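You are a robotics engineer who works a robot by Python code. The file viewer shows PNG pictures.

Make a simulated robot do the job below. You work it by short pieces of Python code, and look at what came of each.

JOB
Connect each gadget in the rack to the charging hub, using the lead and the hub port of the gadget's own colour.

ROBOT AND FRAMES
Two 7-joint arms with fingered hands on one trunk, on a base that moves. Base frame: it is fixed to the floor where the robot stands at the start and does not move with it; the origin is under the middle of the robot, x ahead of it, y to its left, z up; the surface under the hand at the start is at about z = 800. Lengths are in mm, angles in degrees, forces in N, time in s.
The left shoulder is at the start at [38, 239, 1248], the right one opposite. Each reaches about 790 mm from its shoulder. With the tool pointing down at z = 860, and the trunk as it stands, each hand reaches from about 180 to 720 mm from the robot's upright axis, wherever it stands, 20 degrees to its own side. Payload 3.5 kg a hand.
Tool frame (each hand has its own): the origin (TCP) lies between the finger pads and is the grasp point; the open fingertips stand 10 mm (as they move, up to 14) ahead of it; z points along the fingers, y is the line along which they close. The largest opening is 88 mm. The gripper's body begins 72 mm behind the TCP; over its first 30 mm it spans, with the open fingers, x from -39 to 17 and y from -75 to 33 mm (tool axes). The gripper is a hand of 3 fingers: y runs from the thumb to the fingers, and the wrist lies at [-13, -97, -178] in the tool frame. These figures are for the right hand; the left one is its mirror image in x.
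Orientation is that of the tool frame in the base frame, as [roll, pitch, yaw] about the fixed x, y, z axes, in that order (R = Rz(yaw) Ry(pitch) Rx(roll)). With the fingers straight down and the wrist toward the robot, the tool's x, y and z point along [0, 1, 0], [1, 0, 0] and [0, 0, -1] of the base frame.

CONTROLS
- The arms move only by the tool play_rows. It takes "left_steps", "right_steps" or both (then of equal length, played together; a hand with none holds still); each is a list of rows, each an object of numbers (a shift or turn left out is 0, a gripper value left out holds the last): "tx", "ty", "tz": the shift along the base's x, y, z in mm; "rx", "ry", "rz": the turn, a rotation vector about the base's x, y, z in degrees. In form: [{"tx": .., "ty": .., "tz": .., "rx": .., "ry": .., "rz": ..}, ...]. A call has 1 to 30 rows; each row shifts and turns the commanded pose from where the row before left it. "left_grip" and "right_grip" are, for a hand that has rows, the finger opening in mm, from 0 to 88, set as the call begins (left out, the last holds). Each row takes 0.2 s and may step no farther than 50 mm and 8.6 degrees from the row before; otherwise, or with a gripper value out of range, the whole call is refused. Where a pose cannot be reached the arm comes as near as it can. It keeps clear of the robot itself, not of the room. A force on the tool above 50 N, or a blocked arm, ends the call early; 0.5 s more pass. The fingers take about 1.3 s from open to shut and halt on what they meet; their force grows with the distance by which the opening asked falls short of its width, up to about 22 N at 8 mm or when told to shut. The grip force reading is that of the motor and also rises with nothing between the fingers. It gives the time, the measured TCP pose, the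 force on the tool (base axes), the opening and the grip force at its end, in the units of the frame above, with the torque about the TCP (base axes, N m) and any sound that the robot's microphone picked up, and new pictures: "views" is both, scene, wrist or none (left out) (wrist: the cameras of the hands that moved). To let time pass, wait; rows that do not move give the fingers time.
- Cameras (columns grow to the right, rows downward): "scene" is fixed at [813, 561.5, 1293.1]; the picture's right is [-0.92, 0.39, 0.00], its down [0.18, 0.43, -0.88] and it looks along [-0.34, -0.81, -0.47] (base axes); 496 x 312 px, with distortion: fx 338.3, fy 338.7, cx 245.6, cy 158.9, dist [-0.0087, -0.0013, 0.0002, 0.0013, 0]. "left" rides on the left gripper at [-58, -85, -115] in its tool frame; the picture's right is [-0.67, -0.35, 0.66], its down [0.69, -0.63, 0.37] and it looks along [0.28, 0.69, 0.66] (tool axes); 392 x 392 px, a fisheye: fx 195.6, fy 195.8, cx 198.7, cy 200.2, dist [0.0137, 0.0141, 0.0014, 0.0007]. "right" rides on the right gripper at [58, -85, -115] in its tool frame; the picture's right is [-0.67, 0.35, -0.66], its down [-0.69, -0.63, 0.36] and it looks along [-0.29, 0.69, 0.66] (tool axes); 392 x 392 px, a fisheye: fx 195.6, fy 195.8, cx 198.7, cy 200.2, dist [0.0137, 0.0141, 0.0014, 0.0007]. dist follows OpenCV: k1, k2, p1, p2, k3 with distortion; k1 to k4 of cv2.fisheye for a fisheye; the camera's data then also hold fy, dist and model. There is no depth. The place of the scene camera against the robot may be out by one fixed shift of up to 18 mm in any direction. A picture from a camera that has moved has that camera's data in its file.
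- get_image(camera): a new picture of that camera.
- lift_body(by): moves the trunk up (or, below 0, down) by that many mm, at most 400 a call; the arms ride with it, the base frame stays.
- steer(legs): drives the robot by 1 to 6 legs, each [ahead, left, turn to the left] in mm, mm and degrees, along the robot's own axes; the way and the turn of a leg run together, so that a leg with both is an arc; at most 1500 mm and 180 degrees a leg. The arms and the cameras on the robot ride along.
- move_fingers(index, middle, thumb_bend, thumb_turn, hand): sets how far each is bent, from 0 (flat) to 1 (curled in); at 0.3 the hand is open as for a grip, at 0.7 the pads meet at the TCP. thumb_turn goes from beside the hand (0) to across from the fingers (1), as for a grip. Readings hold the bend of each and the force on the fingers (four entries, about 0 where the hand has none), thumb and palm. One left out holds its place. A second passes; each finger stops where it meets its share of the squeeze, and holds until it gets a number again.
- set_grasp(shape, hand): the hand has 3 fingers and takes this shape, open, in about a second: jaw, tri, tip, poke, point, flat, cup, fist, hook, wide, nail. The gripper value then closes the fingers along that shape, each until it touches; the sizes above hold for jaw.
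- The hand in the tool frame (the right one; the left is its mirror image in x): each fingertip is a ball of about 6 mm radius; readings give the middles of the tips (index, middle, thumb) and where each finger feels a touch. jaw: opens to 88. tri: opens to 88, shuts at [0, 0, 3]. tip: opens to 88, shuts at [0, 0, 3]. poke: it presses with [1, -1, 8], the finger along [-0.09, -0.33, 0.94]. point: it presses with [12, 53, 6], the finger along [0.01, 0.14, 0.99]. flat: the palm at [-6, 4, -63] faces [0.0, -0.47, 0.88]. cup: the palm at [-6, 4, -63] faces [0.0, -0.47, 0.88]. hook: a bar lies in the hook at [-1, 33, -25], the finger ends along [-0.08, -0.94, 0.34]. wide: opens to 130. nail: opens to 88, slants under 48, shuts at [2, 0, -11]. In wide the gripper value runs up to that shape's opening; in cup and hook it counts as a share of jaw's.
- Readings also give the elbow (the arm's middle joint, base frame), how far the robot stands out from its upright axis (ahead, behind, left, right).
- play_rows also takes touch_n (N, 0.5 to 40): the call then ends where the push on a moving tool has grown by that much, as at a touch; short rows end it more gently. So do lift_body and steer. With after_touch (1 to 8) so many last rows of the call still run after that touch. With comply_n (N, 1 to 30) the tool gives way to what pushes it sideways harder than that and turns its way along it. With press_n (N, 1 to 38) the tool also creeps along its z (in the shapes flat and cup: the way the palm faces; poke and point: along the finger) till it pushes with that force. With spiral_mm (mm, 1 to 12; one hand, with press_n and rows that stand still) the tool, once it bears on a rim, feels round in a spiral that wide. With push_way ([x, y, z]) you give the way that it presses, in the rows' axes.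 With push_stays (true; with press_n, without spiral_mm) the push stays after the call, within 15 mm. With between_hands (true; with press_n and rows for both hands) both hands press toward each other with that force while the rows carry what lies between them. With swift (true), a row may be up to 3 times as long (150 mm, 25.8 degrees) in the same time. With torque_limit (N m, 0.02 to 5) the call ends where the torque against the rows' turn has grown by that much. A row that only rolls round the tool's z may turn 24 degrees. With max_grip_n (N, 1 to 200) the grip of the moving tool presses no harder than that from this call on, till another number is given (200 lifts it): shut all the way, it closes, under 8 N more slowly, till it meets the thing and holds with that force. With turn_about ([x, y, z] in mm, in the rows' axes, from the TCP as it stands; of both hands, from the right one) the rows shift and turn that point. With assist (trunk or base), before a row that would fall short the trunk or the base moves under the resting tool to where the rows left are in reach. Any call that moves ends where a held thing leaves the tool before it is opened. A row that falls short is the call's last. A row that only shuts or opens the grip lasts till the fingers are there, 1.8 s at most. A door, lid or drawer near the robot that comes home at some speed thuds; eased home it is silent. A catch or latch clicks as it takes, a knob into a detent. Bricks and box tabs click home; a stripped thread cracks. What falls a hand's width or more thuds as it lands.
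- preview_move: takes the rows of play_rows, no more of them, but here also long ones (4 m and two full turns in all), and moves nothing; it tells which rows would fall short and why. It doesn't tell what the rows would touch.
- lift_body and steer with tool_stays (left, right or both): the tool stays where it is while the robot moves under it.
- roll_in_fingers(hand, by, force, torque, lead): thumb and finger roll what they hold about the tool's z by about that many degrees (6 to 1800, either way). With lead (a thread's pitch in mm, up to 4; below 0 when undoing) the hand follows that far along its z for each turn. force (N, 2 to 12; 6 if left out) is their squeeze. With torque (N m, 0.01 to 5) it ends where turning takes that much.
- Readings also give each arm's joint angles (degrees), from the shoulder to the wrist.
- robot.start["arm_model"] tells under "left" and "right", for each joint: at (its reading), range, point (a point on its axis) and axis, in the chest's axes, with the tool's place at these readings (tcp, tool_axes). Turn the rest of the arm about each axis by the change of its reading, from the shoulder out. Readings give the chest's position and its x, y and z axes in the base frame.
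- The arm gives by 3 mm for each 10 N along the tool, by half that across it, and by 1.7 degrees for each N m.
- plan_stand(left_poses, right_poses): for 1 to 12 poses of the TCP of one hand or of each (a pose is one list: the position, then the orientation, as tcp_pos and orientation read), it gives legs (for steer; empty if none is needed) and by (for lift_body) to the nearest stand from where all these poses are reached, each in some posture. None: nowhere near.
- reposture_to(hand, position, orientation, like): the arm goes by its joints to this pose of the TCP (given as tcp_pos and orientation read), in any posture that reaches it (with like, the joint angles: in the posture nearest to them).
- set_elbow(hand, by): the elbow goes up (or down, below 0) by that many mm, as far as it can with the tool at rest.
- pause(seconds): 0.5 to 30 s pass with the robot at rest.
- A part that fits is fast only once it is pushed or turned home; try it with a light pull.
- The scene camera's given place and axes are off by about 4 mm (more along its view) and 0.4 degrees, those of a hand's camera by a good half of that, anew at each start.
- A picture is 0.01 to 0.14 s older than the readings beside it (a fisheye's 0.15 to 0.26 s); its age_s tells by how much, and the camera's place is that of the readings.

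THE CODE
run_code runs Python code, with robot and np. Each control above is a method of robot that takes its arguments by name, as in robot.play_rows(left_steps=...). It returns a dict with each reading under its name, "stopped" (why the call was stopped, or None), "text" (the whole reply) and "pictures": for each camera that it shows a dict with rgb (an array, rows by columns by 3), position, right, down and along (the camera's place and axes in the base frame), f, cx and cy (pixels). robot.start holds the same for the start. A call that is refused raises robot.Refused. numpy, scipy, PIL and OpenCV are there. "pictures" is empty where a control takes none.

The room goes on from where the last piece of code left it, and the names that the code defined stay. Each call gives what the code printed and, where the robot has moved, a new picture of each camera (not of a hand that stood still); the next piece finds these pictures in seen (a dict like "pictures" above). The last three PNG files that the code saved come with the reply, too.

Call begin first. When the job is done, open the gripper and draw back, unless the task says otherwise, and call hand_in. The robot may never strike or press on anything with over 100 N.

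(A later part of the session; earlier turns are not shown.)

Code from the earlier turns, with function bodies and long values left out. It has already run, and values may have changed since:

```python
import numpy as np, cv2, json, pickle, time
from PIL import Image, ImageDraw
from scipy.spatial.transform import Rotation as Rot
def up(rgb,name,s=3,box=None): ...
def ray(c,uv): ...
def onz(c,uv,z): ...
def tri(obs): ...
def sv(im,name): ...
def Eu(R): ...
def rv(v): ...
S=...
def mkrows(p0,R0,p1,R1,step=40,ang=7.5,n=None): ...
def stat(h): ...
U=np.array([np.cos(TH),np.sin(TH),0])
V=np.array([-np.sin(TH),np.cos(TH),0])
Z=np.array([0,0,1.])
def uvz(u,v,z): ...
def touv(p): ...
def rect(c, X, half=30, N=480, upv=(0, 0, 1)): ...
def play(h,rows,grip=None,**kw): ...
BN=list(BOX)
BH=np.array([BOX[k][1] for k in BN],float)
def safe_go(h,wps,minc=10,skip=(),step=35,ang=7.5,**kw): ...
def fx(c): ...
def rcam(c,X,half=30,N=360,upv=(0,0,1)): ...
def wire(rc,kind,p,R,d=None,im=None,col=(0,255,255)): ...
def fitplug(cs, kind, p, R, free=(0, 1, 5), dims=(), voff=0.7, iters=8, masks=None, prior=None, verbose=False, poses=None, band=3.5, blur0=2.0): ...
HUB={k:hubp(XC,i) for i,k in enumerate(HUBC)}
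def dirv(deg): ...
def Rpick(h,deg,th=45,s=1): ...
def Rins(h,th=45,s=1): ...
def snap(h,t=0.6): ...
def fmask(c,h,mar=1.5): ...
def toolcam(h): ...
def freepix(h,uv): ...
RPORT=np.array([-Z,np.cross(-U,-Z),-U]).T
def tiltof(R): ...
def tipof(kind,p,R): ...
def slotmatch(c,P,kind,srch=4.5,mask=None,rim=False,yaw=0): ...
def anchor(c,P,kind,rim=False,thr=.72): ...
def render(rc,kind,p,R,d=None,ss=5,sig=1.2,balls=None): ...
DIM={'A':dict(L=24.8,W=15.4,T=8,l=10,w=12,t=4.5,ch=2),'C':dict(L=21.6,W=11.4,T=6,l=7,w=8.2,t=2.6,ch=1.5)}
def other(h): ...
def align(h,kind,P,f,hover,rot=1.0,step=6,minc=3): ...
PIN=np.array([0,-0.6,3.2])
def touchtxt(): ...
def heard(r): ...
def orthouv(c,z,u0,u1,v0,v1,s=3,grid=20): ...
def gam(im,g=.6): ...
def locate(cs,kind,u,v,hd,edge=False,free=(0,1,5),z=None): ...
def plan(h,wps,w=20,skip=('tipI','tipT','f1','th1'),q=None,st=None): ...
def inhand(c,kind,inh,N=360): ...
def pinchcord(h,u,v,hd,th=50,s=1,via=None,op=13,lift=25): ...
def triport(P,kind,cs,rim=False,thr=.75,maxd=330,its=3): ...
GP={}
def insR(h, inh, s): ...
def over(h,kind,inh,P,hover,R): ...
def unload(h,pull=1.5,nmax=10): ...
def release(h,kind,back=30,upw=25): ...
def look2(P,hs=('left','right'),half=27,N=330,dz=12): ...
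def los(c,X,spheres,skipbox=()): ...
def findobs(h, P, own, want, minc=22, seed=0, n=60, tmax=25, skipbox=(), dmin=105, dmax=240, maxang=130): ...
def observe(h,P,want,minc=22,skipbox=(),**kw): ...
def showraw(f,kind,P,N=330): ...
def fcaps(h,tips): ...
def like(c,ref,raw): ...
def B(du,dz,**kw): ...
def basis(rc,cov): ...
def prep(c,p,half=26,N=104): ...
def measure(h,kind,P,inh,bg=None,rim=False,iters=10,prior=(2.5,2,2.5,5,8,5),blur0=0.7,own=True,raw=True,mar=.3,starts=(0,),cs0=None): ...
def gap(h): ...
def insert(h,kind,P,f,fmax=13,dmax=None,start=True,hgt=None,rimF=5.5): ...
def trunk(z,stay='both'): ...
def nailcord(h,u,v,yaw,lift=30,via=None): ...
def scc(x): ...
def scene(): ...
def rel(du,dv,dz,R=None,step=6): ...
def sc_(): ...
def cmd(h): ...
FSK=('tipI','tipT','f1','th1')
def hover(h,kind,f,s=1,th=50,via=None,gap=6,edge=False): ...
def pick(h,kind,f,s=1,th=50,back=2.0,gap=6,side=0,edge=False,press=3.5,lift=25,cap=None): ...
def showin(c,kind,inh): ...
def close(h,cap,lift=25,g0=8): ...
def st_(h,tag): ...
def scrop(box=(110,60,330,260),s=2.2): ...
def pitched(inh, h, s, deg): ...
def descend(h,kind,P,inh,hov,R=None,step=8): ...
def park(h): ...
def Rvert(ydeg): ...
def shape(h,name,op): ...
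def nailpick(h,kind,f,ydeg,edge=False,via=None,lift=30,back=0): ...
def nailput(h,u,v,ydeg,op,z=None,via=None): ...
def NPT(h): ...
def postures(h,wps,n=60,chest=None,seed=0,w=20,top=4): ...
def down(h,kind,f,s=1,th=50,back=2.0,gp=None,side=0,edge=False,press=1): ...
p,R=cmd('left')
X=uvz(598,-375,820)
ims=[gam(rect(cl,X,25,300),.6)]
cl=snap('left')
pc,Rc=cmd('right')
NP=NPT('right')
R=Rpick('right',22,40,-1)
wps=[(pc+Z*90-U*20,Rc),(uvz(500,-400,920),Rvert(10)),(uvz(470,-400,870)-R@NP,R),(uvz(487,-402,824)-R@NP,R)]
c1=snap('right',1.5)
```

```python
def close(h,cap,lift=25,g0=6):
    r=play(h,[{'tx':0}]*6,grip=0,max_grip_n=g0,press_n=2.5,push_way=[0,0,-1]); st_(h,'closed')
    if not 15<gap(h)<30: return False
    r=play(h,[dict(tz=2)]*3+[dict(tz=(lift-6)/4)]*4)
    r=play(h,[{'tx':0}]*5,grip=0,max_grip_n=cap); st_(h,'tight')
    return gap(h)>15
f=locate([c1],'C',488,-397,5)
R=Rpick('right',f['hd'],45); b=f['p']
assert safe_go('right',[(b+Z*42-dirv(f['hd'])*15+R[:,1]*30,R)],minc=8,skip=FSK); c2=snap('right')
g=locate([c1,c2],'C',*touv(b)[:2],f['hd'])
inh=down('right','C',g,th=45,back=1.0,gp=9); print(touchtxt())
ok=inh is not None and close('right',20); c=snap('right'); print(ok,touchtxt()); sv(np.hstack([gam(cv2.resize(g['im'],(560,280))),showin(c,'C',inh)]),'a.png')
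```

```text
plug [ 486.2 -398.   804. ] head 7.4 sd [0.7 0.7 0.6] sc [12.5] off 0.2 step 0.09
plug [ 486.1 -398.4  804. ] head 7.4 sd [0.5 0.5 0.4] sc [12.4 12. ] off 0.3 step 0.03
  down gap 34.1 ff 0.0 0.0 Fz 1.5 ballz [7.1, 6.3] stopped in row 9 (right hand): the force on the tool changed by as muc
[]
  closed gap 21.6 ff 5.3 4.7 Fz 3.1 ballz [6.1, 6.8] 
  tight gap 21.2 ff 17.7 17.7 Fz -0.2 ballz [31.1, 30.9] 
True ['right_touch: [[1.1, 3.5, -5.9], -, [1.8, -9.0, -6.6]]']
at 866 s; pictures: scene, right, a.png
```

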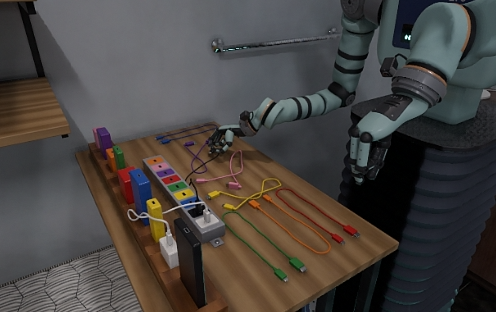

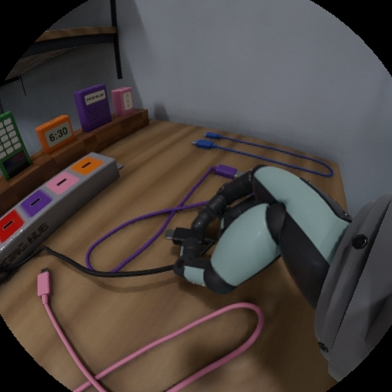

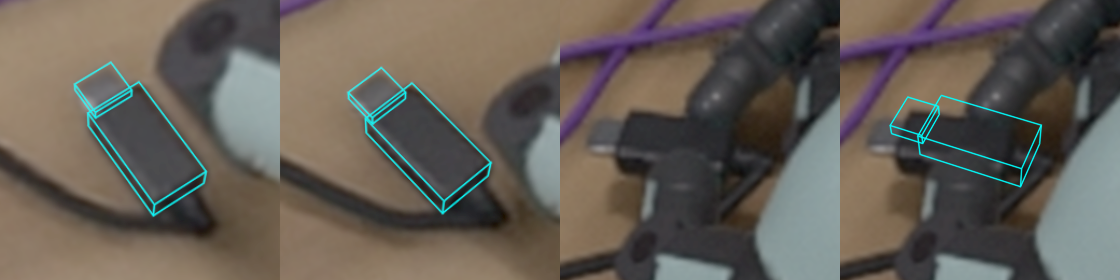

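```python
lib29=r'''
def fcaps(h,tips):
    I,M,T=np.array(tips,float); sx=1 if h=='right' else -1
    rest=[(M,M+[0,5,15],8),(M+[0,5,15],np.array([-9*sx,34,-25]),8)]
    if T[2]<-5:
        T2=T+[0,-19,-3]; T3=np.array([0,T[1]*.6-25,-47]); I2=I+[0,14,-7]; I3=np.array([3*sx,I[1]*.6+33,-32])
        return rest+[(T,T2,6.3),(T2,T2,8.5),(T2,T3,8.5),(T3,np.array([0,-30,-70.]),19),(I,I2,6.3),(I2,I3,7),(I3,np.array([4*sx,34,-70.]),10)]
    T2=T+[0,-7,-17]; T3=np.array([0,T[1]*.6-19,-45]); I2=I+[1*sx,8,-15]; I3=np.array([3*sx,I[1]*.6+25,-30])
    return rest+[(T,T2,6.3),(T+[0,-2,3],T+[0,-2,5],3),(I+[0,2,3],I+[0,2,5],3),(T2,T3,8.5),(T3,np.array([0,-30,-70.]),19),(I,I2,6.3),(I2,I3,7),(I3,np.array([4*sx,34,-70.]),10)]
def hsph(h,w=20):
    a=w/2+6
    if S.r[h+'_shape']=='nail':
        s=[('tipI',2,a,-10.5,6.5),('tipT',2,-a,-11.3,6.5),('th1',2,-a-19,-14,8),('th2',0,-a*.6-25,-47,12),('th3',0,-30,-65,20),('f1',2,a+14,-17.5,8),('f2',-1,a*.6+32,-32,11)]
    else:
        s=[('tipI',0,a,3,6.5),('tipT',0,-a,3,6.5),('th1',0,-a-7,-14,9),('th2',0,-a*.6-20,-45,12),('th3',0,-30,-65,20),('f1',0,a+9,-10,9),('f2',-2,a*.6+26,-30,12)]
    s+=[('f3',-2,33,-65,17),('palm',-10,-10,-85,31),('palm2',-11,-40,-105,35),('flange',-13,-65,-135,45),('wrist',-13,-97,-178,50),('cam',58,-85,-115,20)]
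    A=np.array([x[1:] for x in s],float)
    if h=='left': A[:,0]*=-1
    return [x[0] for x in s],A
def close(h,cap,lift=25,g0=6):
    r=play(h,[{'tx':0}]*6,grip=0,max_grip_n=g0,press_n=2.5,push_way=[0,0,-1]); st_(h,'closed')
    if not 15<gap(h)<30: return False
    r=play(h,[dict(tz=2)]*3+[dict(tz=(lift-6)/4)]*4)
    r=play(h,[{'tx':0}]*5,grip=0,max_grip_n=cap); st_(h,'tight')
    return gap(h)>15
def ownfit(c,kind,inh,prior=(4,1,1,4,12,8),iters=14,blur0=1.5):
    h=c['h']; P,T=c['tp2'],c['tR2']
    f=fitplug([c],kind,P+T@inh[0],T@inh[1],free=range(6),masks=[fmask(c,h,.3)],voff=.2,iters=iters,prior=prior,band=2.5,blur0=blur0)
    new=(T.T@(f['p']-P),T.T@f['R']); print('in-hand change',(inh[1].T@(new[0]-inh[0])).round(1),Rot.from_matrix(inh[1].T@new[1]).as_rotvec(degrees=True).round(1),f['sc'])
    return new
def held(h): return gap(h)>15 and S.r[h+'_finger forces'][0]>1
'''
open('lib29.py','w').write(lib29); exec(lib29)
tips=c['tips']['right']; i0=(inh[0]+[0,(tips[0][1]+tips[2][1])/2,0]+inh[1][:,0]*2.5,inh[1])
inh=ownfit(c,'C',i0); a=showin(c,'C',inh)
P=GP['black']; p,R=cmd('right'); Ri=Rins('right',42)
assert safe_go('right',[(p+Z*100+U*30,R),(uvz(600,-270,1030),Rpick('right',55,45)),(uvz(680,-60,1090),Ri)],step=15,ang=4,minc=15); st_('right','mid'); assert held('right')
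c=snap('right'); inh=ownfit(c,'C',inh); sv(np.hstack([a,showin(c,'C',inh)]),'a.png'); print(Eu(insR('right',inh,1)))
```

```text
in-hand change [ 1.3  1.1 -0.4] [-2.2  1.4  8.2] [11.8]
  mid gap 19.1 ff 19.3 19.2 Fz 0.0 ballz [294.4, 297.1] 
in-hand change [-0.6 -0.3  0.5] [ 0.8 -1.4  0.1] [10.4]
[ 168.46   44.28 -179.62]
at 879 s; pictures: scene, right, a.png
```

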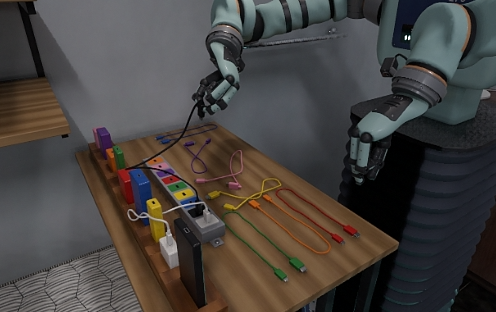

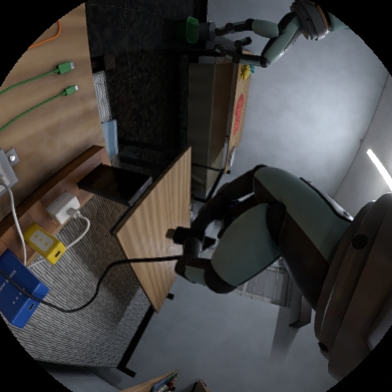

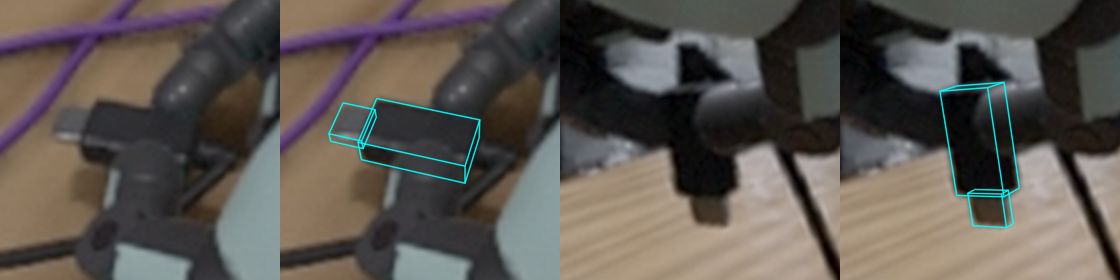

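```python
Ri=insR('right',inh,1)
trunk(1170)
assert safe_go('right',[(uvz(725,95,1095),Ri),(over('right','C',inh,P,48,Ri),Ri)],step=12,ang=4,minc=15); stat('right'); assert held('right')
observe('left',P,uvz(-.45,.85,.25),skipbox=('blackG',),dmax=170)
bg=snap('left'); descend('right','C',P,inh,12); assert held('right')
f=measure('right','C',P,inh,bg=bg,rim=True,starts=(-8,0,8))
```

```text
trunk None [87.3, 14.8, 1172.4]
right p [ 750.6  183.8 1023.5] o [ 168.6   44.8 -179.2] F [0.2 0.3 0.4] w 4.4 g 19.9 q [ 78  22 -49  62  78 -44 -43] el [ 473 -175 1108] stop None
view left True of 61 D 106 dir [-0.56  0.78  0.28] tcp [649.   5. 939.] (50.3, 'cam', 'o:f2')
starts [(-8, 1.04), (0, 0.75), (8, 1.11)]
tip-port [ 1.5  1.1 11.6] tilt [ 0.9 -1.6 -3.3] anch [('low', 0.53), ('low', 0.49)] sd [0.7 0.4 0.4 1.1 0.4 0.4] sc [18.4 11.7] centre-ball [ 2.9  0.4 -3.6]
at 894 s; pictures: scene, right, left, m.png
```

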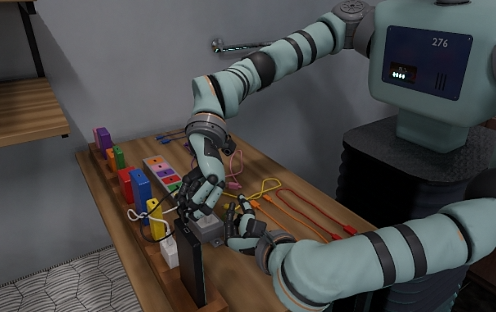

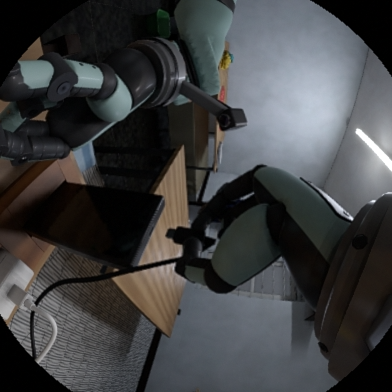

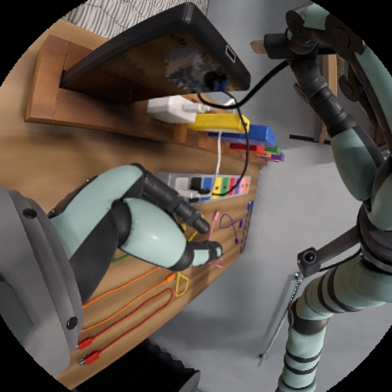

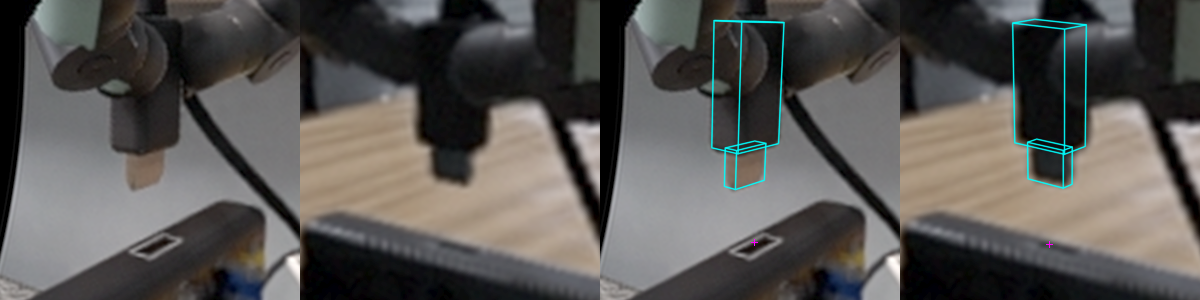

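```python
src=open('lib20.py').read()
src=src.replace("cs0=None,AP=None):","cs0=None,AP=None,man=(None,None)):").replace("    pm,Rt=ch['tp2'],ch['tR2']\n","    for k in range(len(cs)):\n        if man[k] is not None:\n            if isinstance(man[k],dict): cs[k].update({a:man[k][a] for a in('position','right','down','along')})\n            else: cs[k]['position']=(co,ch)[k]['position']+man[k]\n            info[k]='hand'\n    pm,Rt=ch['tp2'],ch['tR2']\n",1)
open('lib20.py','w').write(src); exec(src)
def manoff(f,k,P,px):
    rc=f['rcs'][k]; d=ray(rc,np.array(px,float)); Q=rc['position']+d*((P-rc['position'])@d)
    return f['cs'][k]['position']-f['cs0'][k]['position']+(P-Q)
m=(manoff(f,0,P,(157,246)),manoff(f,1,P,(156,246))); print(m)
f=measure('right','C',P,f['inh'],bg=bg,rim=True,cs0=f['cs0'],man=m); obs0=f['cs'][0]
align('right','C',P,f,5)
f=measure('right','C',P,f['inh'],bg=bg,rim=True,man=(obs0,m[1]),prior=(1.5,1.5,1.5,3,4,3))
sv(np.hstack([f['im2'],gam(rect(f['cs'][1],P+Z*4,12,300),.5)]),'m.png')
```

```text
(array([0.48, 0.17, 0.53]), array([-0.77,  0.89,  0.21]))
tip-port [ 1.5  2.  11.9] tilt [ 1.  -1.5 -3. ] anch ['hand', 'hand'] sd [0.2 0.2 0.2 1.  0.4 0.5] sc [17.1 11.3] centre-ball [ 3.5  0.3 -3.5]
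tip-port [-1.4  0.7  4.1] tilt [0.4 1.1 0.7] anch ['hand', 'hand'] sd [0.2 0.2 0.2 1.1 0.7 0.6] sc [21.3 10.1] centre-ball [ 4.2  0.7 -3.4]
at 895 s; pictures: scene, right, m.png
```

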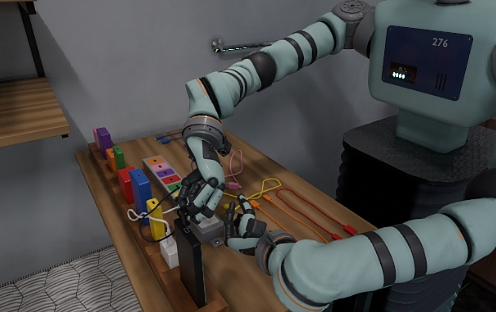

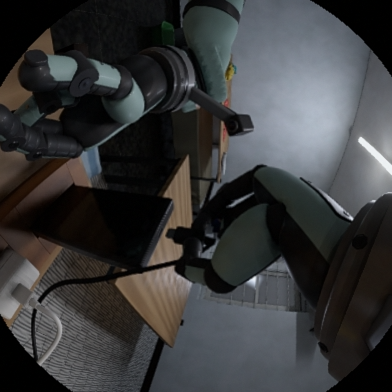

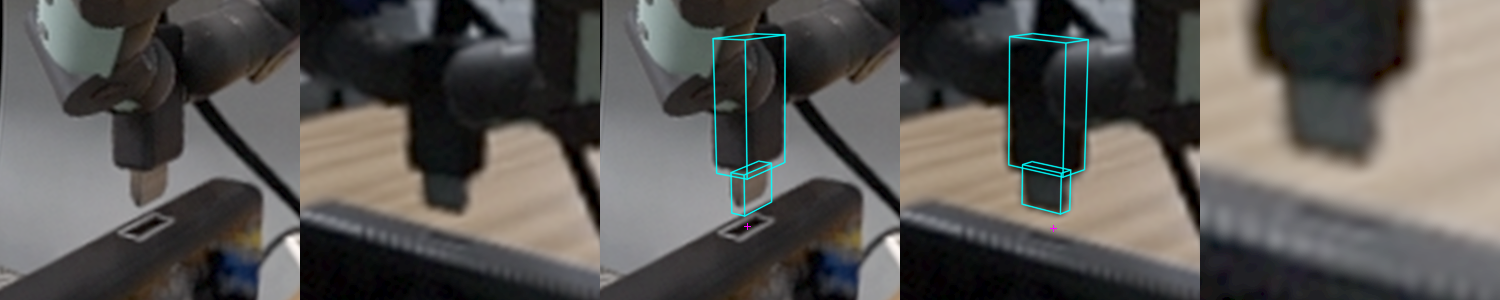

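```python
f['e']=np.array([-1.1,.55,5.2])
ok=insert('right','C',P,f,fmax=13); print(ok); sv(look2(P),'a.png')
```

```text
1.5:1(-0,0)g19,w19 0.5:2(0,0)g19,w19 -0.5:3(0,-0)g20,w19 -1.5:4(-1,0)g20,w19 -2.5:4(-1,1)g20,w19 -3.5:4(-1,-0)g20,w19 -4.5:6(-1,0)g20,w19 -5.5:8(1,-0)g21,w19 -6.5:8(-1,0)g21,w19 -7.5:10(-1,-1)g21,w19 -8.5:11(-1,1)g22,w18 -9.5:11(-1,0)g22,w18 -10.5:14(-1,0)g22,w18
False
at 906 s; pictures: scene, right, a.png
```

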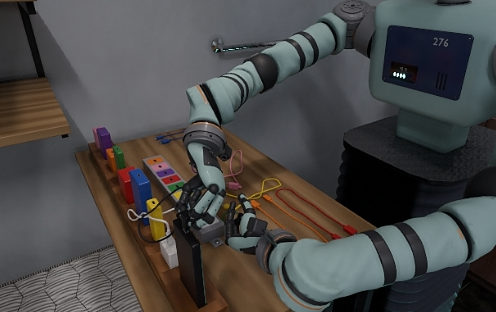

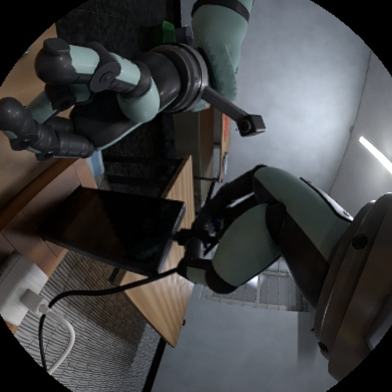

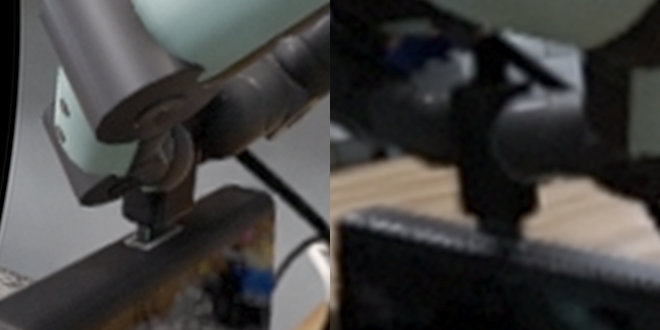

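```python
d=uvz(.8,-1.0,0.5); r=play('right',[dict(tx=d[0],ty=d[1],tz=d[2]),{'tx':0},{'tx':0}]); print((touv(r['right_ft_force'])-S.F0).round(1),heard(r),r['right_wrist_torque'])
a=look2(P)
ok=insert('right','C',P,f,fmax=16,start=False,hgt=S.hgt+.5,dmax=16); print(ok); sv(np.hstack([a,look2(P)]),'a.png')
```

```text
[-0.5  1.1 12.4] [] [0.01, 0.04, -0.05]
-11.0:14(-1,0)g22,w18 -12.0:14(-1,1)g22,w20 -13.0:14(-1,0)g22,w20 -14.0:17(-1,1)g22,w20
False
at 911 s; pictures: scene, a.png
```

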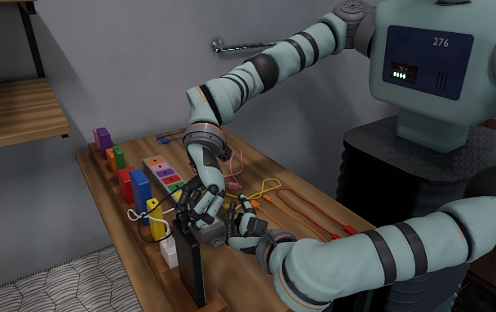

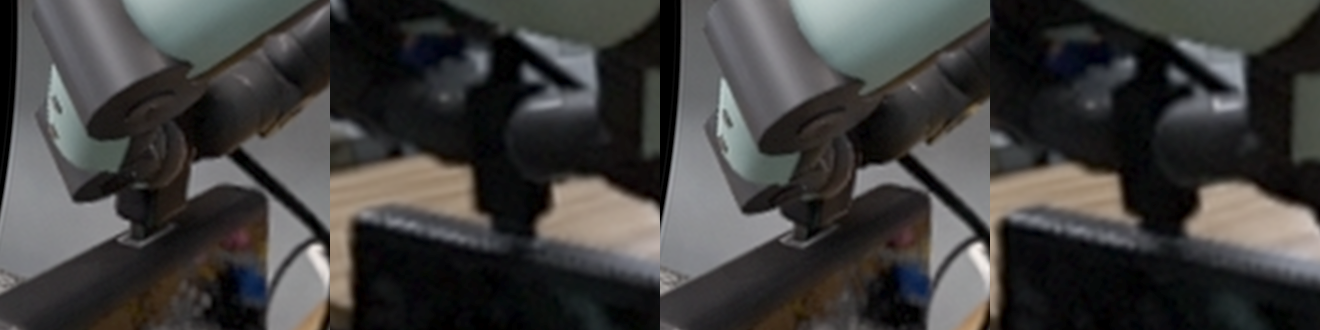

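```python
for i in range(12):
    r=play('right',[dict(tz=1.0),{'tx':0},{'tx':0}]); F=touv(r['right_ft_force'])-S.F0; S.hgt+=1; print(F.round(1),end=' ')
    if F[2]<4: break
print(S.hgt)
f2=measure('right','C',P,f['inh'],bg=bg,rim=True,man=(obs0,m[1]),prior=(3,2,2,8,10,8))
```

```text
[-0.6  0.  14.2] [-1.   0.3 10.7] [0.2 0.5 9.7] [-1.1  0.7  8.6] [-1.1 -0.1  5.7] [0.2 0.9 5.5] [-1.1  0.4  4.3] [-1.7 -0.1  3.7] -6.0
tip-port [ 0.6 -1.5 -4. ] tilt [-8.9  1.1 -6.6] anch ['hand', 'hand'] sd [0.3 0.4 0.5 3.3 2.5 2.3] sc [33.8 22.3] centre-ball [ 5.6  1.8 -2.3]
at 917 s; pictures: scene, m.png
```

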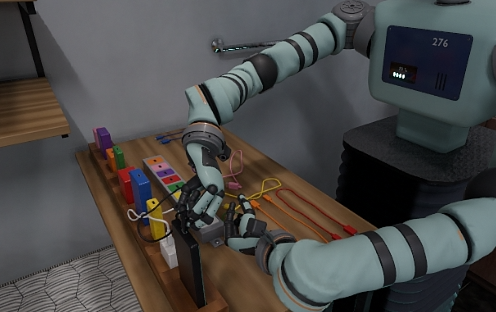

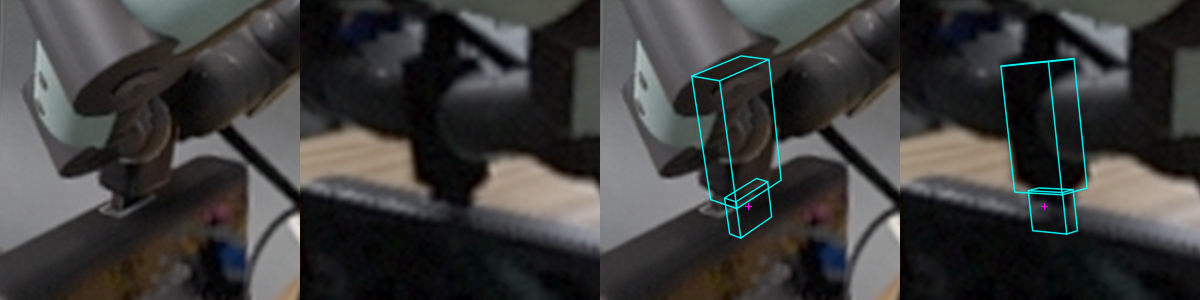

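```python
sv(np.hstack([gam(rect(c,P+Z*8+U*3,18,420),.45) for c in f2['cs0']]),'a.png')
Pn,e=tri([(f2['rcs'][0],(126,209)),(f2['rcs'][1],(152,207))]); print(touv(Pn-P),e)
co,ch=f2['cs']; pm,Rt=f2['hand']
R0=rv(U*-5+V*-3)@RPORT
g=fitplug([dict(co,bg=None),ch],'C',Pn+Z*14,R0,free=range(6),masks=[fmask(co,'right',.3),fmask(ch,'right',.3)],voff=.5,iters=10,prior=[2,2,2,8,10,8],band=2,blur0=.5)
print(touv(g['p']-Pn),touv(tipof('C',g['p'],g['R'])-Pn),tiltof(g['R']),g['sd'])
sv(np.hstack([np.array(Image.open('a.png'))]+[wire(dict(rc,rgb=gam(rc['rgb'],.45)),'C',g['p'],g['R']) for rc in [rcam(c,P+Z*8+U*3,18,420) for c in (co,ch)]]),'a.png')
```

```text
[ 3.76  1.29 -1.04] [0.9855342658305786, 0.9752988310611111]
[-2.41 -0.31 15.46] [ 0.67 -0.87 -2.06] [-2.08 -9.92  2.89] [0.46 0.53 0.62 3.22 2.4  2.01]
at 917 s; pictures: a.png
```

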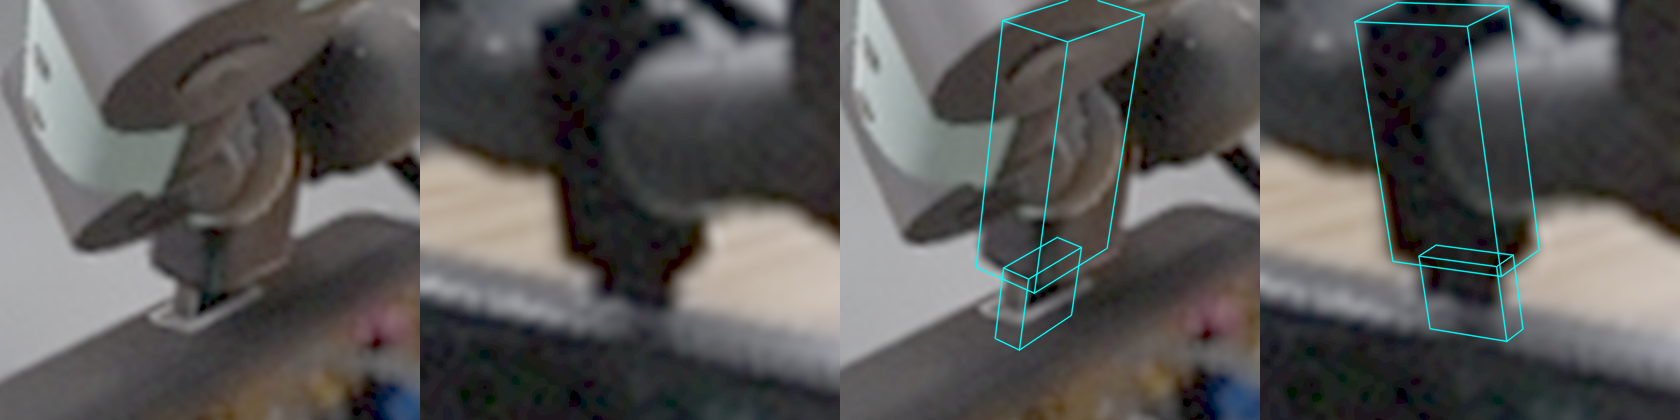

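```python
src=open('lib21.py').read().replace("d=(U*F[0]+V*F[1])*0.12*(1 if hgt<0 else 0)","d=(U*(F[0]+bias*max(F[2],0))*ku+V*F[1]*0.1)*(1 if hgt<0 else 0)").replace("rimF=5.5):","rimF=5.5,bias=.17,ku=.08):")
open('lib21.py','w').write(src); exec(src)
tip=tipof('C',g['p'],g['R']); pc,Rc=cmd('right'); dR=rv(V*12+U*2); pn=tip+dR@(pm-tip)
r=play('right',mkrows(pc,Rc,pc+pn-pm,dR@Rc,1,1.5)+[{'tx':0}]*2); print((touv(r['right_ft_force'])-S.F0).round(1),heard(r)); a=look2(P+U*3)
ok=insert('right','C',P,f,fmax=15,start=False,hgt=S.hgt,dmax=17,ku=0); print(ok); sv(np.hstack([a,look2(P+U*3)]),'a.png')
```

```text
[-0.5  0.5  2.7] []
-7.0:3(-1,1)g20,w19 -8.0:5(-0,-0)g21,w19 -9.0:6(-1,0)g21,w21 -10.0:9(-1,-0)g21,w21 -11.0:9(-0,1)g22,w21 -12.0:11(-1,1)g22,w21 -13.0:11(-1,0)g22,w21 -14.0:12(-0,1)g23,w21 -15.0:9(-1,0)g22,w21 heard: snap -16.0:11(-1,0)g22,w21
True
at 927 s; pictures: scene, right, a.png
```

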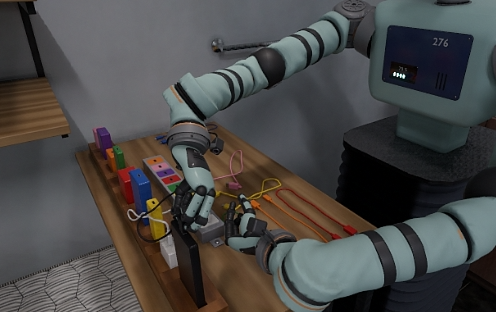

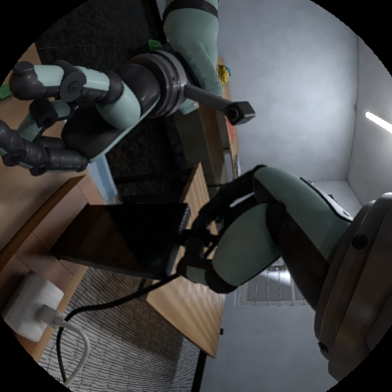

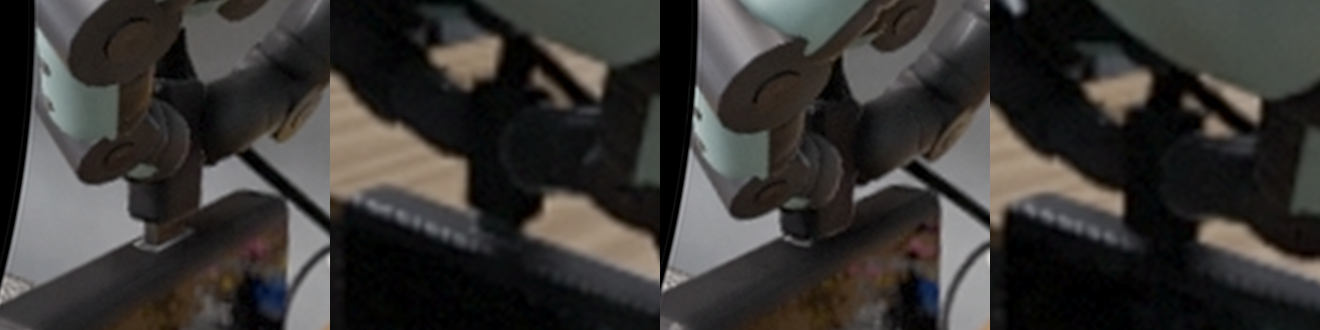

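```python
src=open('lib16.py').read().replace("F=touv(S.r[h+'_ft_force'])-S.F0; d=(U*F[0]+V*F[1])*0.12\n        r=play(h,[dict(tx=d[0],ty=d[1],tz=1.0)","F=touv(S.r[h+'_ft_force'])-S.F0; d=(U*F[0]+V*F[1])*0.05\n        r=play(h,[dict(tx=d[0],ty=d[1],tz=1.0)").replace("    play(h,[dict(tz=-1.5),{'tx':0}])\ndef release","    if pull>0: play(h,[dict(tz=-1.5),{'tx':0}])\ndef release")
open('lib16.py','w').write(src); exec(src); exec(open('lib21.py').read())
unload('right',pull=-2.5); release('right','C'); a=look2(P+U*2)
assert park('left'); assert park('right'); trunk(1245)
sv(a,'a.png')
```

```text
unload 8.5 5.9 6.6 4.6 3.8 2.1
trunk None [66.2, 11.1, 1244.5]
at 946 s; pictures: scene, right, left, a.png
```

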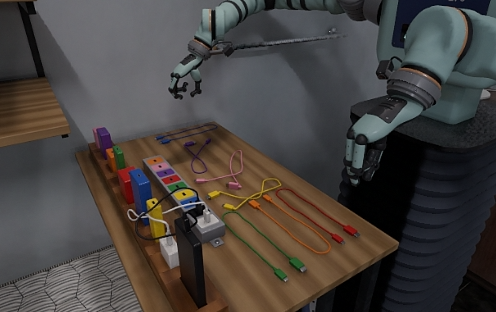

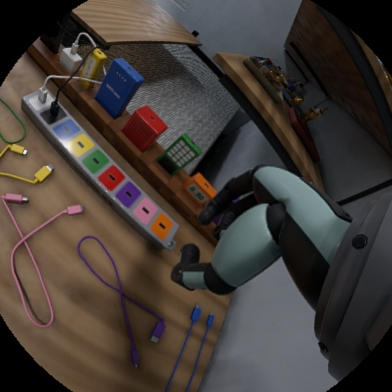

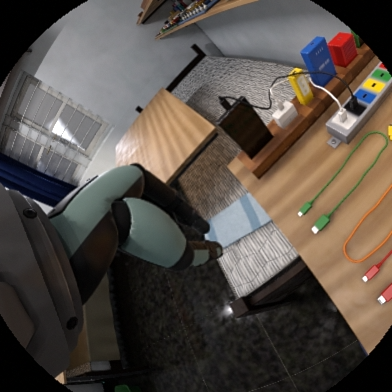

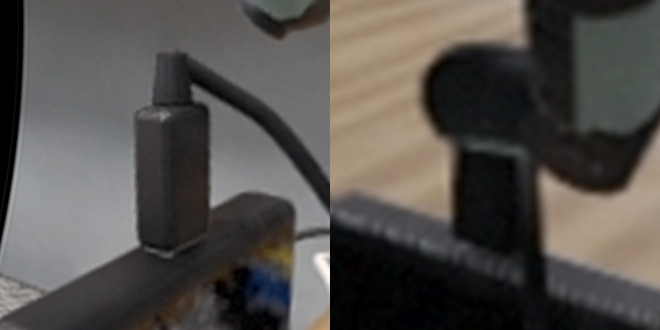

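```python
src=open('lib29.py').read().replace("('f2',-1,a*.6+32,-32,11)","('f2',-1,a*.6+27,-32,9)").replace("('f2',-2,a*.6+26,-30,12)","('f2',-2,a*.6+23,-30,10)").replace("('f3',-2,33,-65,17)","('f3',-2,27,-65,15)")
open('lib29.py','w').write(src); exec(src)
assert safe_go('right',[(uvz(590,-560,920),Rvert(-30))],minc=15); c1=snap('right')
assert safe_go('right',[(uvz(560,-600,870),Rpick('right',5,45))],minc=15); c2=snap('right'); stat('right')
up(gam(np.hstack([c1['rgb'],c2['rgb']]),.7),'a.png',2)
```

```text
right p [ 653.6 -497.4  869.4] o [-179.8  -44.9   14.3] F [0.4 0.2 0.1] w 21.9 g 0.1 q [  5  59 -16  80  16 -49 148] el [ 227 -462 1083] stop None
at 951 s; pictures: scene, right, a.png
```

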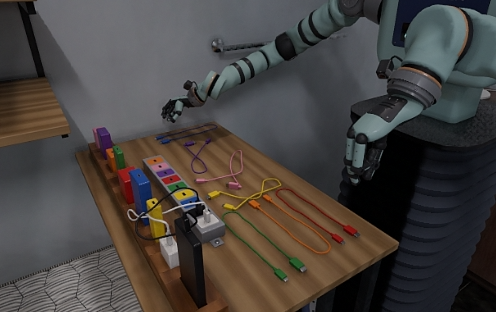

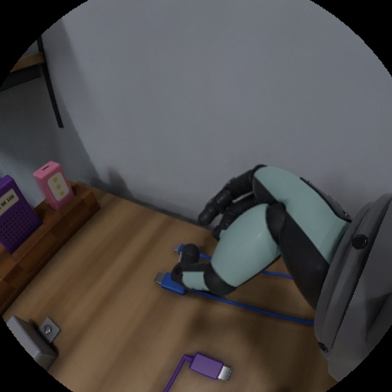

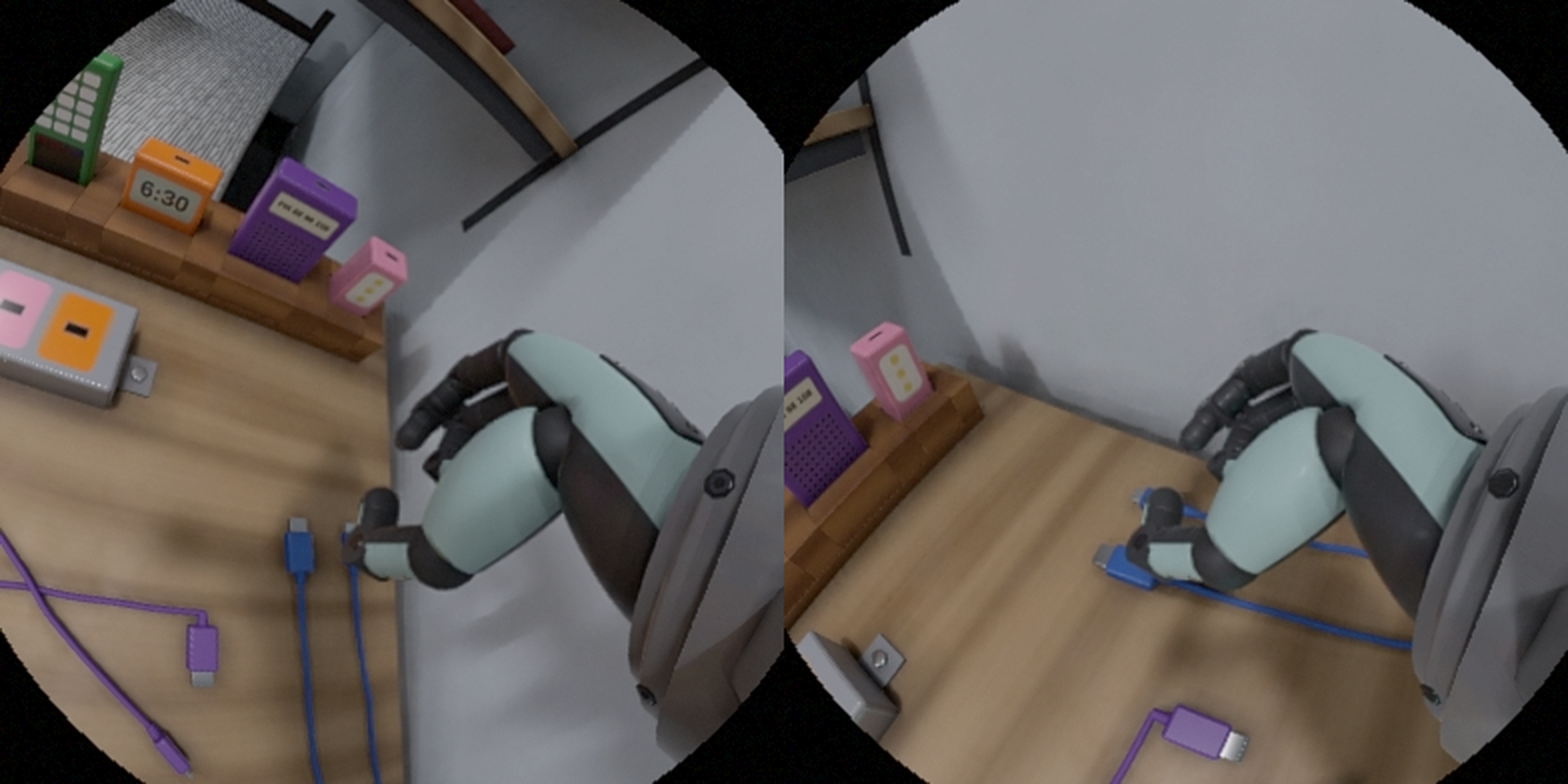

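```python
X,e=tri([(c1,(232.2,114.2)),(c2,(61.2,126.7)),(fx(dict(robot.start['pictures']['right'],h='right',tp=np.array(robot.start['right_tcp_pos']))),(229.3,155))]); print('rail',touv(X),e)
X,e=tri([(c1,(195.2,127.2)),(c2,(45.7,167.7))]); print('pink port',touv(X),e)
allc=[fx(c) for c in S.shots if c['h']!='scene']
for k,P_ in (('pink',uvz(764.5,*touv(X)[1:])),('purple',GP['purple'])):
    P_,n,info=triport(P_,'C',allc,maxd=400,thr=.7); print(k,touv(P_),n,info); GP[k]=P_
fA=locate([c1],'A',572,-585,0); fC=locate([S.shots[i] for i in range(len(S.shots)) if S.shots[i]['h']=='right' and np.linalg.norm(S.shots[i]['tp']-uvz(615,-540,930))<15][:2],'C',577,-627,2)
sv(gam(np.hstack([fA['im'],fC['im']])),'a.png')
```

```text
rail [ 871.04 -689.89  903.63] [1.096105513804569, 0.22255927793118963, 0.68544026722162]
pink port [ 772.1  -600.06  888.8 ] [0.11044755158954377, 0.1258085807009754]
pink [ 767.17 -598.35  891.04] 8 (array([1.3, 1. , 0.8]), np.float64(0.4))
purple [ 767.29 -524.79  910.92] 10 (array([1. , 0.5, 0.6]), np.float64(0.7))
plug [ 571.6 -584.7  805. ] head 5.2 sd [0.7 0.8 0.5] sc [7.1] off 0.0 step 0.02
plug [ 577.1 -627.1  804. ] head 6.5 sd [0.5 0.6 0.6] sc [6.1 6.6] off 0.3 step 0.04
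at 951 s; pictures: a.png
```

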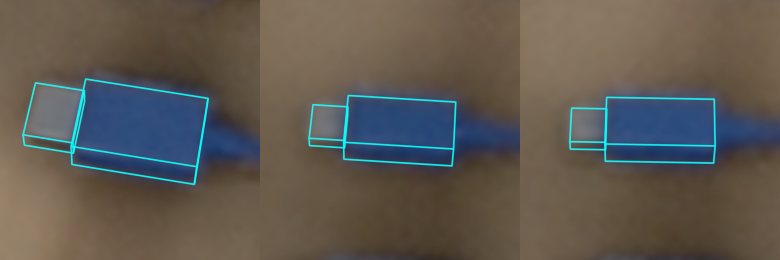

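```python
BH[BN.index('wall')][1]=-688
shape('right','tip',20)
R=Rpick('right',fC['hd'],50); assert safe_go('right',[(fC['p']+Z*45-U*10,R)],minc=10,skip=FSK)
inh=down('right','C',fC,th=50,back=0); ok=inh is not None and close('right',8,lift=20,g0=8); print(ok)
if ok:
    R=Rpick('right',15,50)
    assert safe_go('right',[(uvz(590,-600,840),R),(uvz(596,-480,835),R),(uvz(596,-480,820),R)],step=10,minc=3,skip=FSK); st_('right','moved')
    r=play('right',[dict(tz=-2)]*10,touch_n=2); st_('right','put'); play('right',[dict(tz=.7)]); play('right',[{'tx':0}]*5,grip=20); play('right',[dict(tz=6)]*3+[dict(tz=15)]*3)
    c1=snap('right',1); sv(gam(orthouv(c1,804,440,640,-640,-420,2.4,20),.8),'a.png')
```

```text
down gap 31.3 ff 0.0 1.2 Fz -0.4 ballz [6.3, 7.8] stopped in row 10 (right hand): the force on the tool changed by as mu
  closed gap 21.3 ff 8.6 7.6 Fz 2.8 ballz [6.7, 8.1] 
  tight gap 22.3 ff 3.2 3.3 Fz 0.3 ballz [24.6, 26.4] 
True
  moved gap 21.7 ff 3.3 3.2 Fz 0.2 ballz [16.1, 15.9] 
  put gap 21.8 ff 3.6 3.3 Fz 1.0 ballz [5.3, 5.6] stopped in row 7 (right hand): the force on the tool changed by as muc
at 977 s; pictures: scene, right, a.png
```

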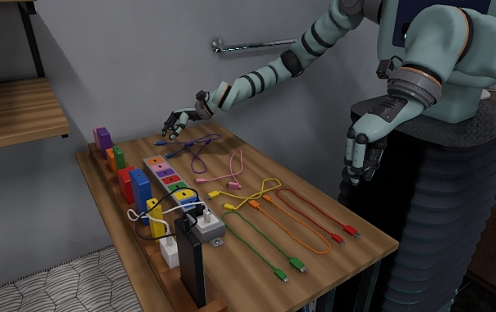

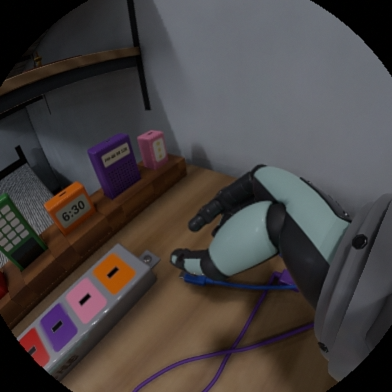

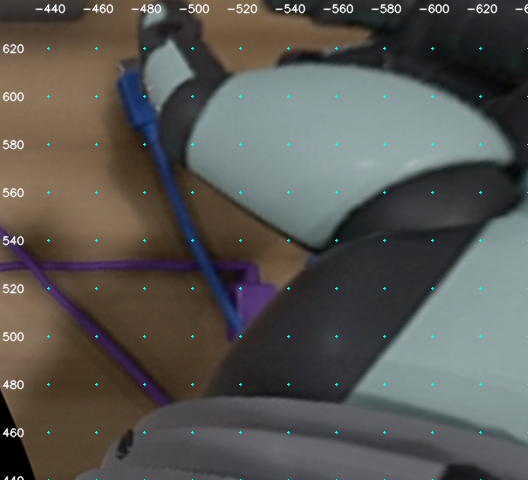

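```python
lib30=r'''
def getplug(h,kind,u,v,hd,sh,th,cap,s=1,back=1.5,via=None,cs=(),edge=False,gp=None,side=0,tol=8):
    W=DIM[kind]['T' if edge else 'W']; shape(h,sh,W+(15 if sh=='nail' else 10)); NP=NPT(h)
    R=Rpick(h,hd,th,s); b=uvz(u,v,805); a=dirv(hd); off=(NP-PIN)
    assert safe_go(h,(via or [])+[(b+Z*75-a*15+R[:,1]*22-R@off,R)],minc=8); c1=snap(h)
    assert safe_go(h,[(b+Z*45-a*22+R[:,1]*(34 if sh=='nail' else 28)-R@off,R)],minc=3,skip=FSK,step=20); c2=snap(h)
    g=locate(list(cs)+[c1,c2],kind,u,v,hd,edge=edge); S.g=g; sv(gam(g['im']),'p.png')
    assert abs(g['hd']-hd)<tol*1.5 and np.linalg.norm((g['p']-b)[:2])<tol and g['step']<.4,'check the fit'
    inh=down(h,kind,g,s=s,th=th,back=back,edge=edge,gp=gp,side=side); assert inh is not None
    assert close(h,cap,g0=6 if sh=='nail' else 8),'not held'
    c=snap(h); tips=c['tips'][h]; inh=(inh[0]+[0,(tips[0][1]+tips[2][1])/2,0],inh[1])
    if s==1: inh=ownfit(c,kind,inh)
    sv(np.hstack([gam(cv2.resize(g['im'],(g['im'].shape[1]*280//260,280))),showin(c,kind,inh)]),'p.png')
    return inh
def lineup(h,kind,P,inh,want,AP=None,skipbox=('hub',),starts=(-8,0,8,16),dmax=210,obs=True,hov=48,hov2=12):
    pc,Rc=cmd(h)
    assert safe_go(h,[(over(h,kind,inh,P,hov,Rc),Rc)],step=12,ang=4,minc=5); assert held(h)
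    if obs: assert observe(other(h),P,want,skipbox=skipbox,dmax=dmax)
    S.bg=snap(other(h)); assert descend(h,kind,P,inh,hov2); assert held(h)
    f=measure(h,kind,P,inh,bg=S.bg,AP=AP,starts=starts); S.f=f; a=f['im2']
    assert np.abs(f['tilt']).max()<18 and np.abs(f['e'][:2]).max()<10 and f['step']<.5,'check the fit'
    assert align(h,kind,P,f,5.5); assert held(h)
    f=measure(h,kind,P,f['inh'],bg=S.bg,AP=AP,prior=(1.5,1.5,1.5,3,4,3)); S.f=f
    sv(np.vstack([a,f['im2']]),'m.png'); return f
'''
open('lib30.py','w').write(lib30); exec(lib30)
inh=getplug('right','A',571.6,-584.7,5,'tip',52,16,back=1.5)
```

```text
plug [ 569.7 -579.   805. ] head -3.9 sd [0.6 0.6 1.1] sc [18.4 21.5] off 0.2 step 0.41
Traceback (most recent call last):
  File "code135", line 28, in <module>
    inh=getplug('right','A',571.6,-584.7,5,'tip',52,16,back=1.5)
AssertionError: check the fit
at 981 s; pictures: scene, right, p.png
```

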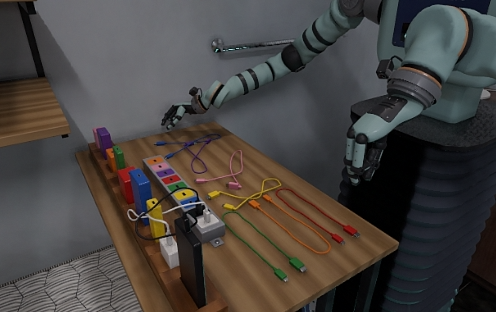

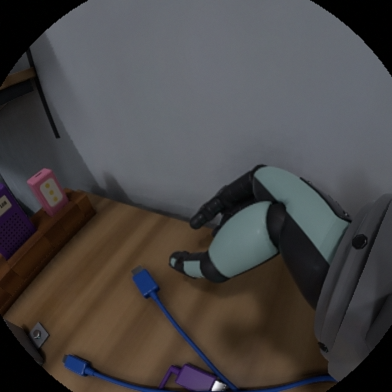

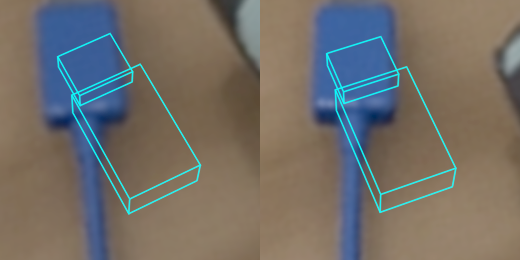

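```python
c2=S.shots[-1]; X=onz(c2,np.array([145.,282.]),807); X2=onz(c2,np.array([170.,320.]),803); d=touv(X-X2); hd=np.degrees(np.arctan2(d[1],d[0])); print(touv(X),hd)
f=locate(S.shots[-2:],'A',*touv(X)[:2],hd)
inh=getplug('right','A',*touv(f['p'])[:2],f['hd'],'tip',52,16,back=1.5)
```

```text
[ 588.74 -579.5   807.  ] -27.54212074013732
plug [ 588.6 -578.1  805. ] head -25.2 sd [0.5 0.5 0.3] sc [10.  12.5] off 0.5 step 0.04
plug [ 589.7 -578.3  805. ] head -25.0 sd [0.5 0.5 0.3] sc [10.4 11.3] off 0.2 step 0.09
  down gap 25.4 ff 3.3 3.9 Fz 1.4 ballz [6.4, 7.7] stopped in row 10 (right hand): the force on the tool changed by as mu
  closed gap 25.7 ff 6.0 6.0 Fz 2.5 ballz [5.8, 6.7] 
  tight gap 25.0 ff 6.3 6.4 Fz -0.6 ballz [27.8, 30.1] 
in-hand change [-0.1  0.1 -0.2] [-2.  -1.  -2.3] [6.4]
at 997 s; pictures: scene, right, p.png
```

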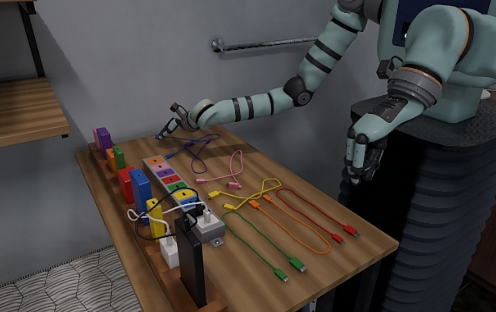

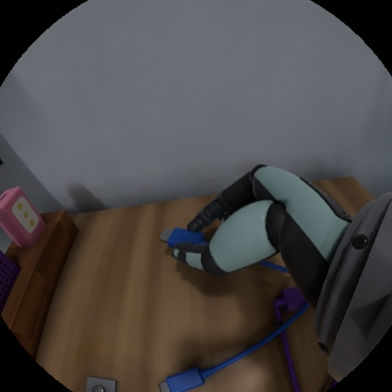

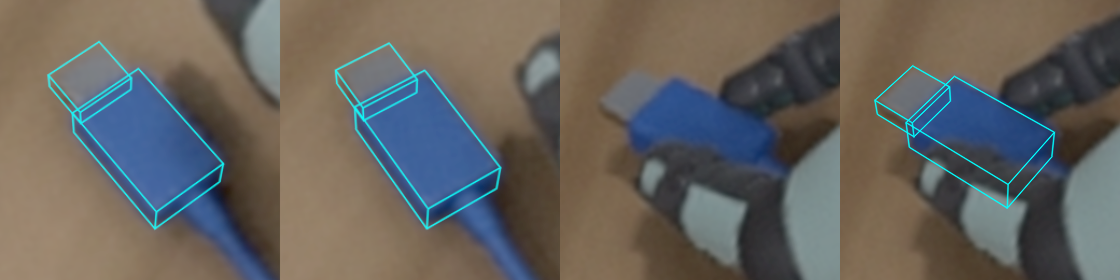

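```python
P=HUB['blue']; p,R=cmd('right'); Ri=Rins('right',42)
assert safe_go('right',[(uvz(590,-560,1000),R),(uvz(600,-400,1090),Rpick('right',35,50)),(uvz(625,-230,1000),Ri)],step=15,ang=4,minc=15); assert held('right')
c=snap('right'); inh=ownfit(c,'A',inh); Ri=insR('right',inh,1); print(Eu(Ri))
assert safe_go('right',[(over('right','A',inh,P-U*15,75,Ri),Ri)],step=12,ang=4)
S.vmax=60;S.vmin=-210;S.zcab=940
f=lineup('right','A',P,inh,uvz(-.62,.72,.28))
```

```text
in-hand change [ 2.5  0.3 -0.5] [ 0.9  6.8 -2.9] [21.3]
[-173.7    32.16 -167.46]
view left True of 52 D 195 dir [-0.88  0.3   0.38] tcp [603. -39. 866.] (46.7, 'tipI', 'hub')
starts [(-8, 1.07), (0, 1.01), (8, 0.98), (16, 0.93)]
tip-port [-11.1   2.1  16.2] tilt [-2.6 24.3 -1.6] anch [(1.3, 0.98), (0.4, 0.97)] sd [0.2 0.3 0.6 2.5 1.7 0.7] sc [20.3 19.8] centre-ball [ 2.3  0.4 -3.7]
Traceback (most recent call last):
  File "code137", line 7, in <module>
    f=lineup('right','A',P,inh,uvz(-.62,.72,.28))
AssertionError: check the fit
at 1022 s; pictures: scene, right, left, m.png
```

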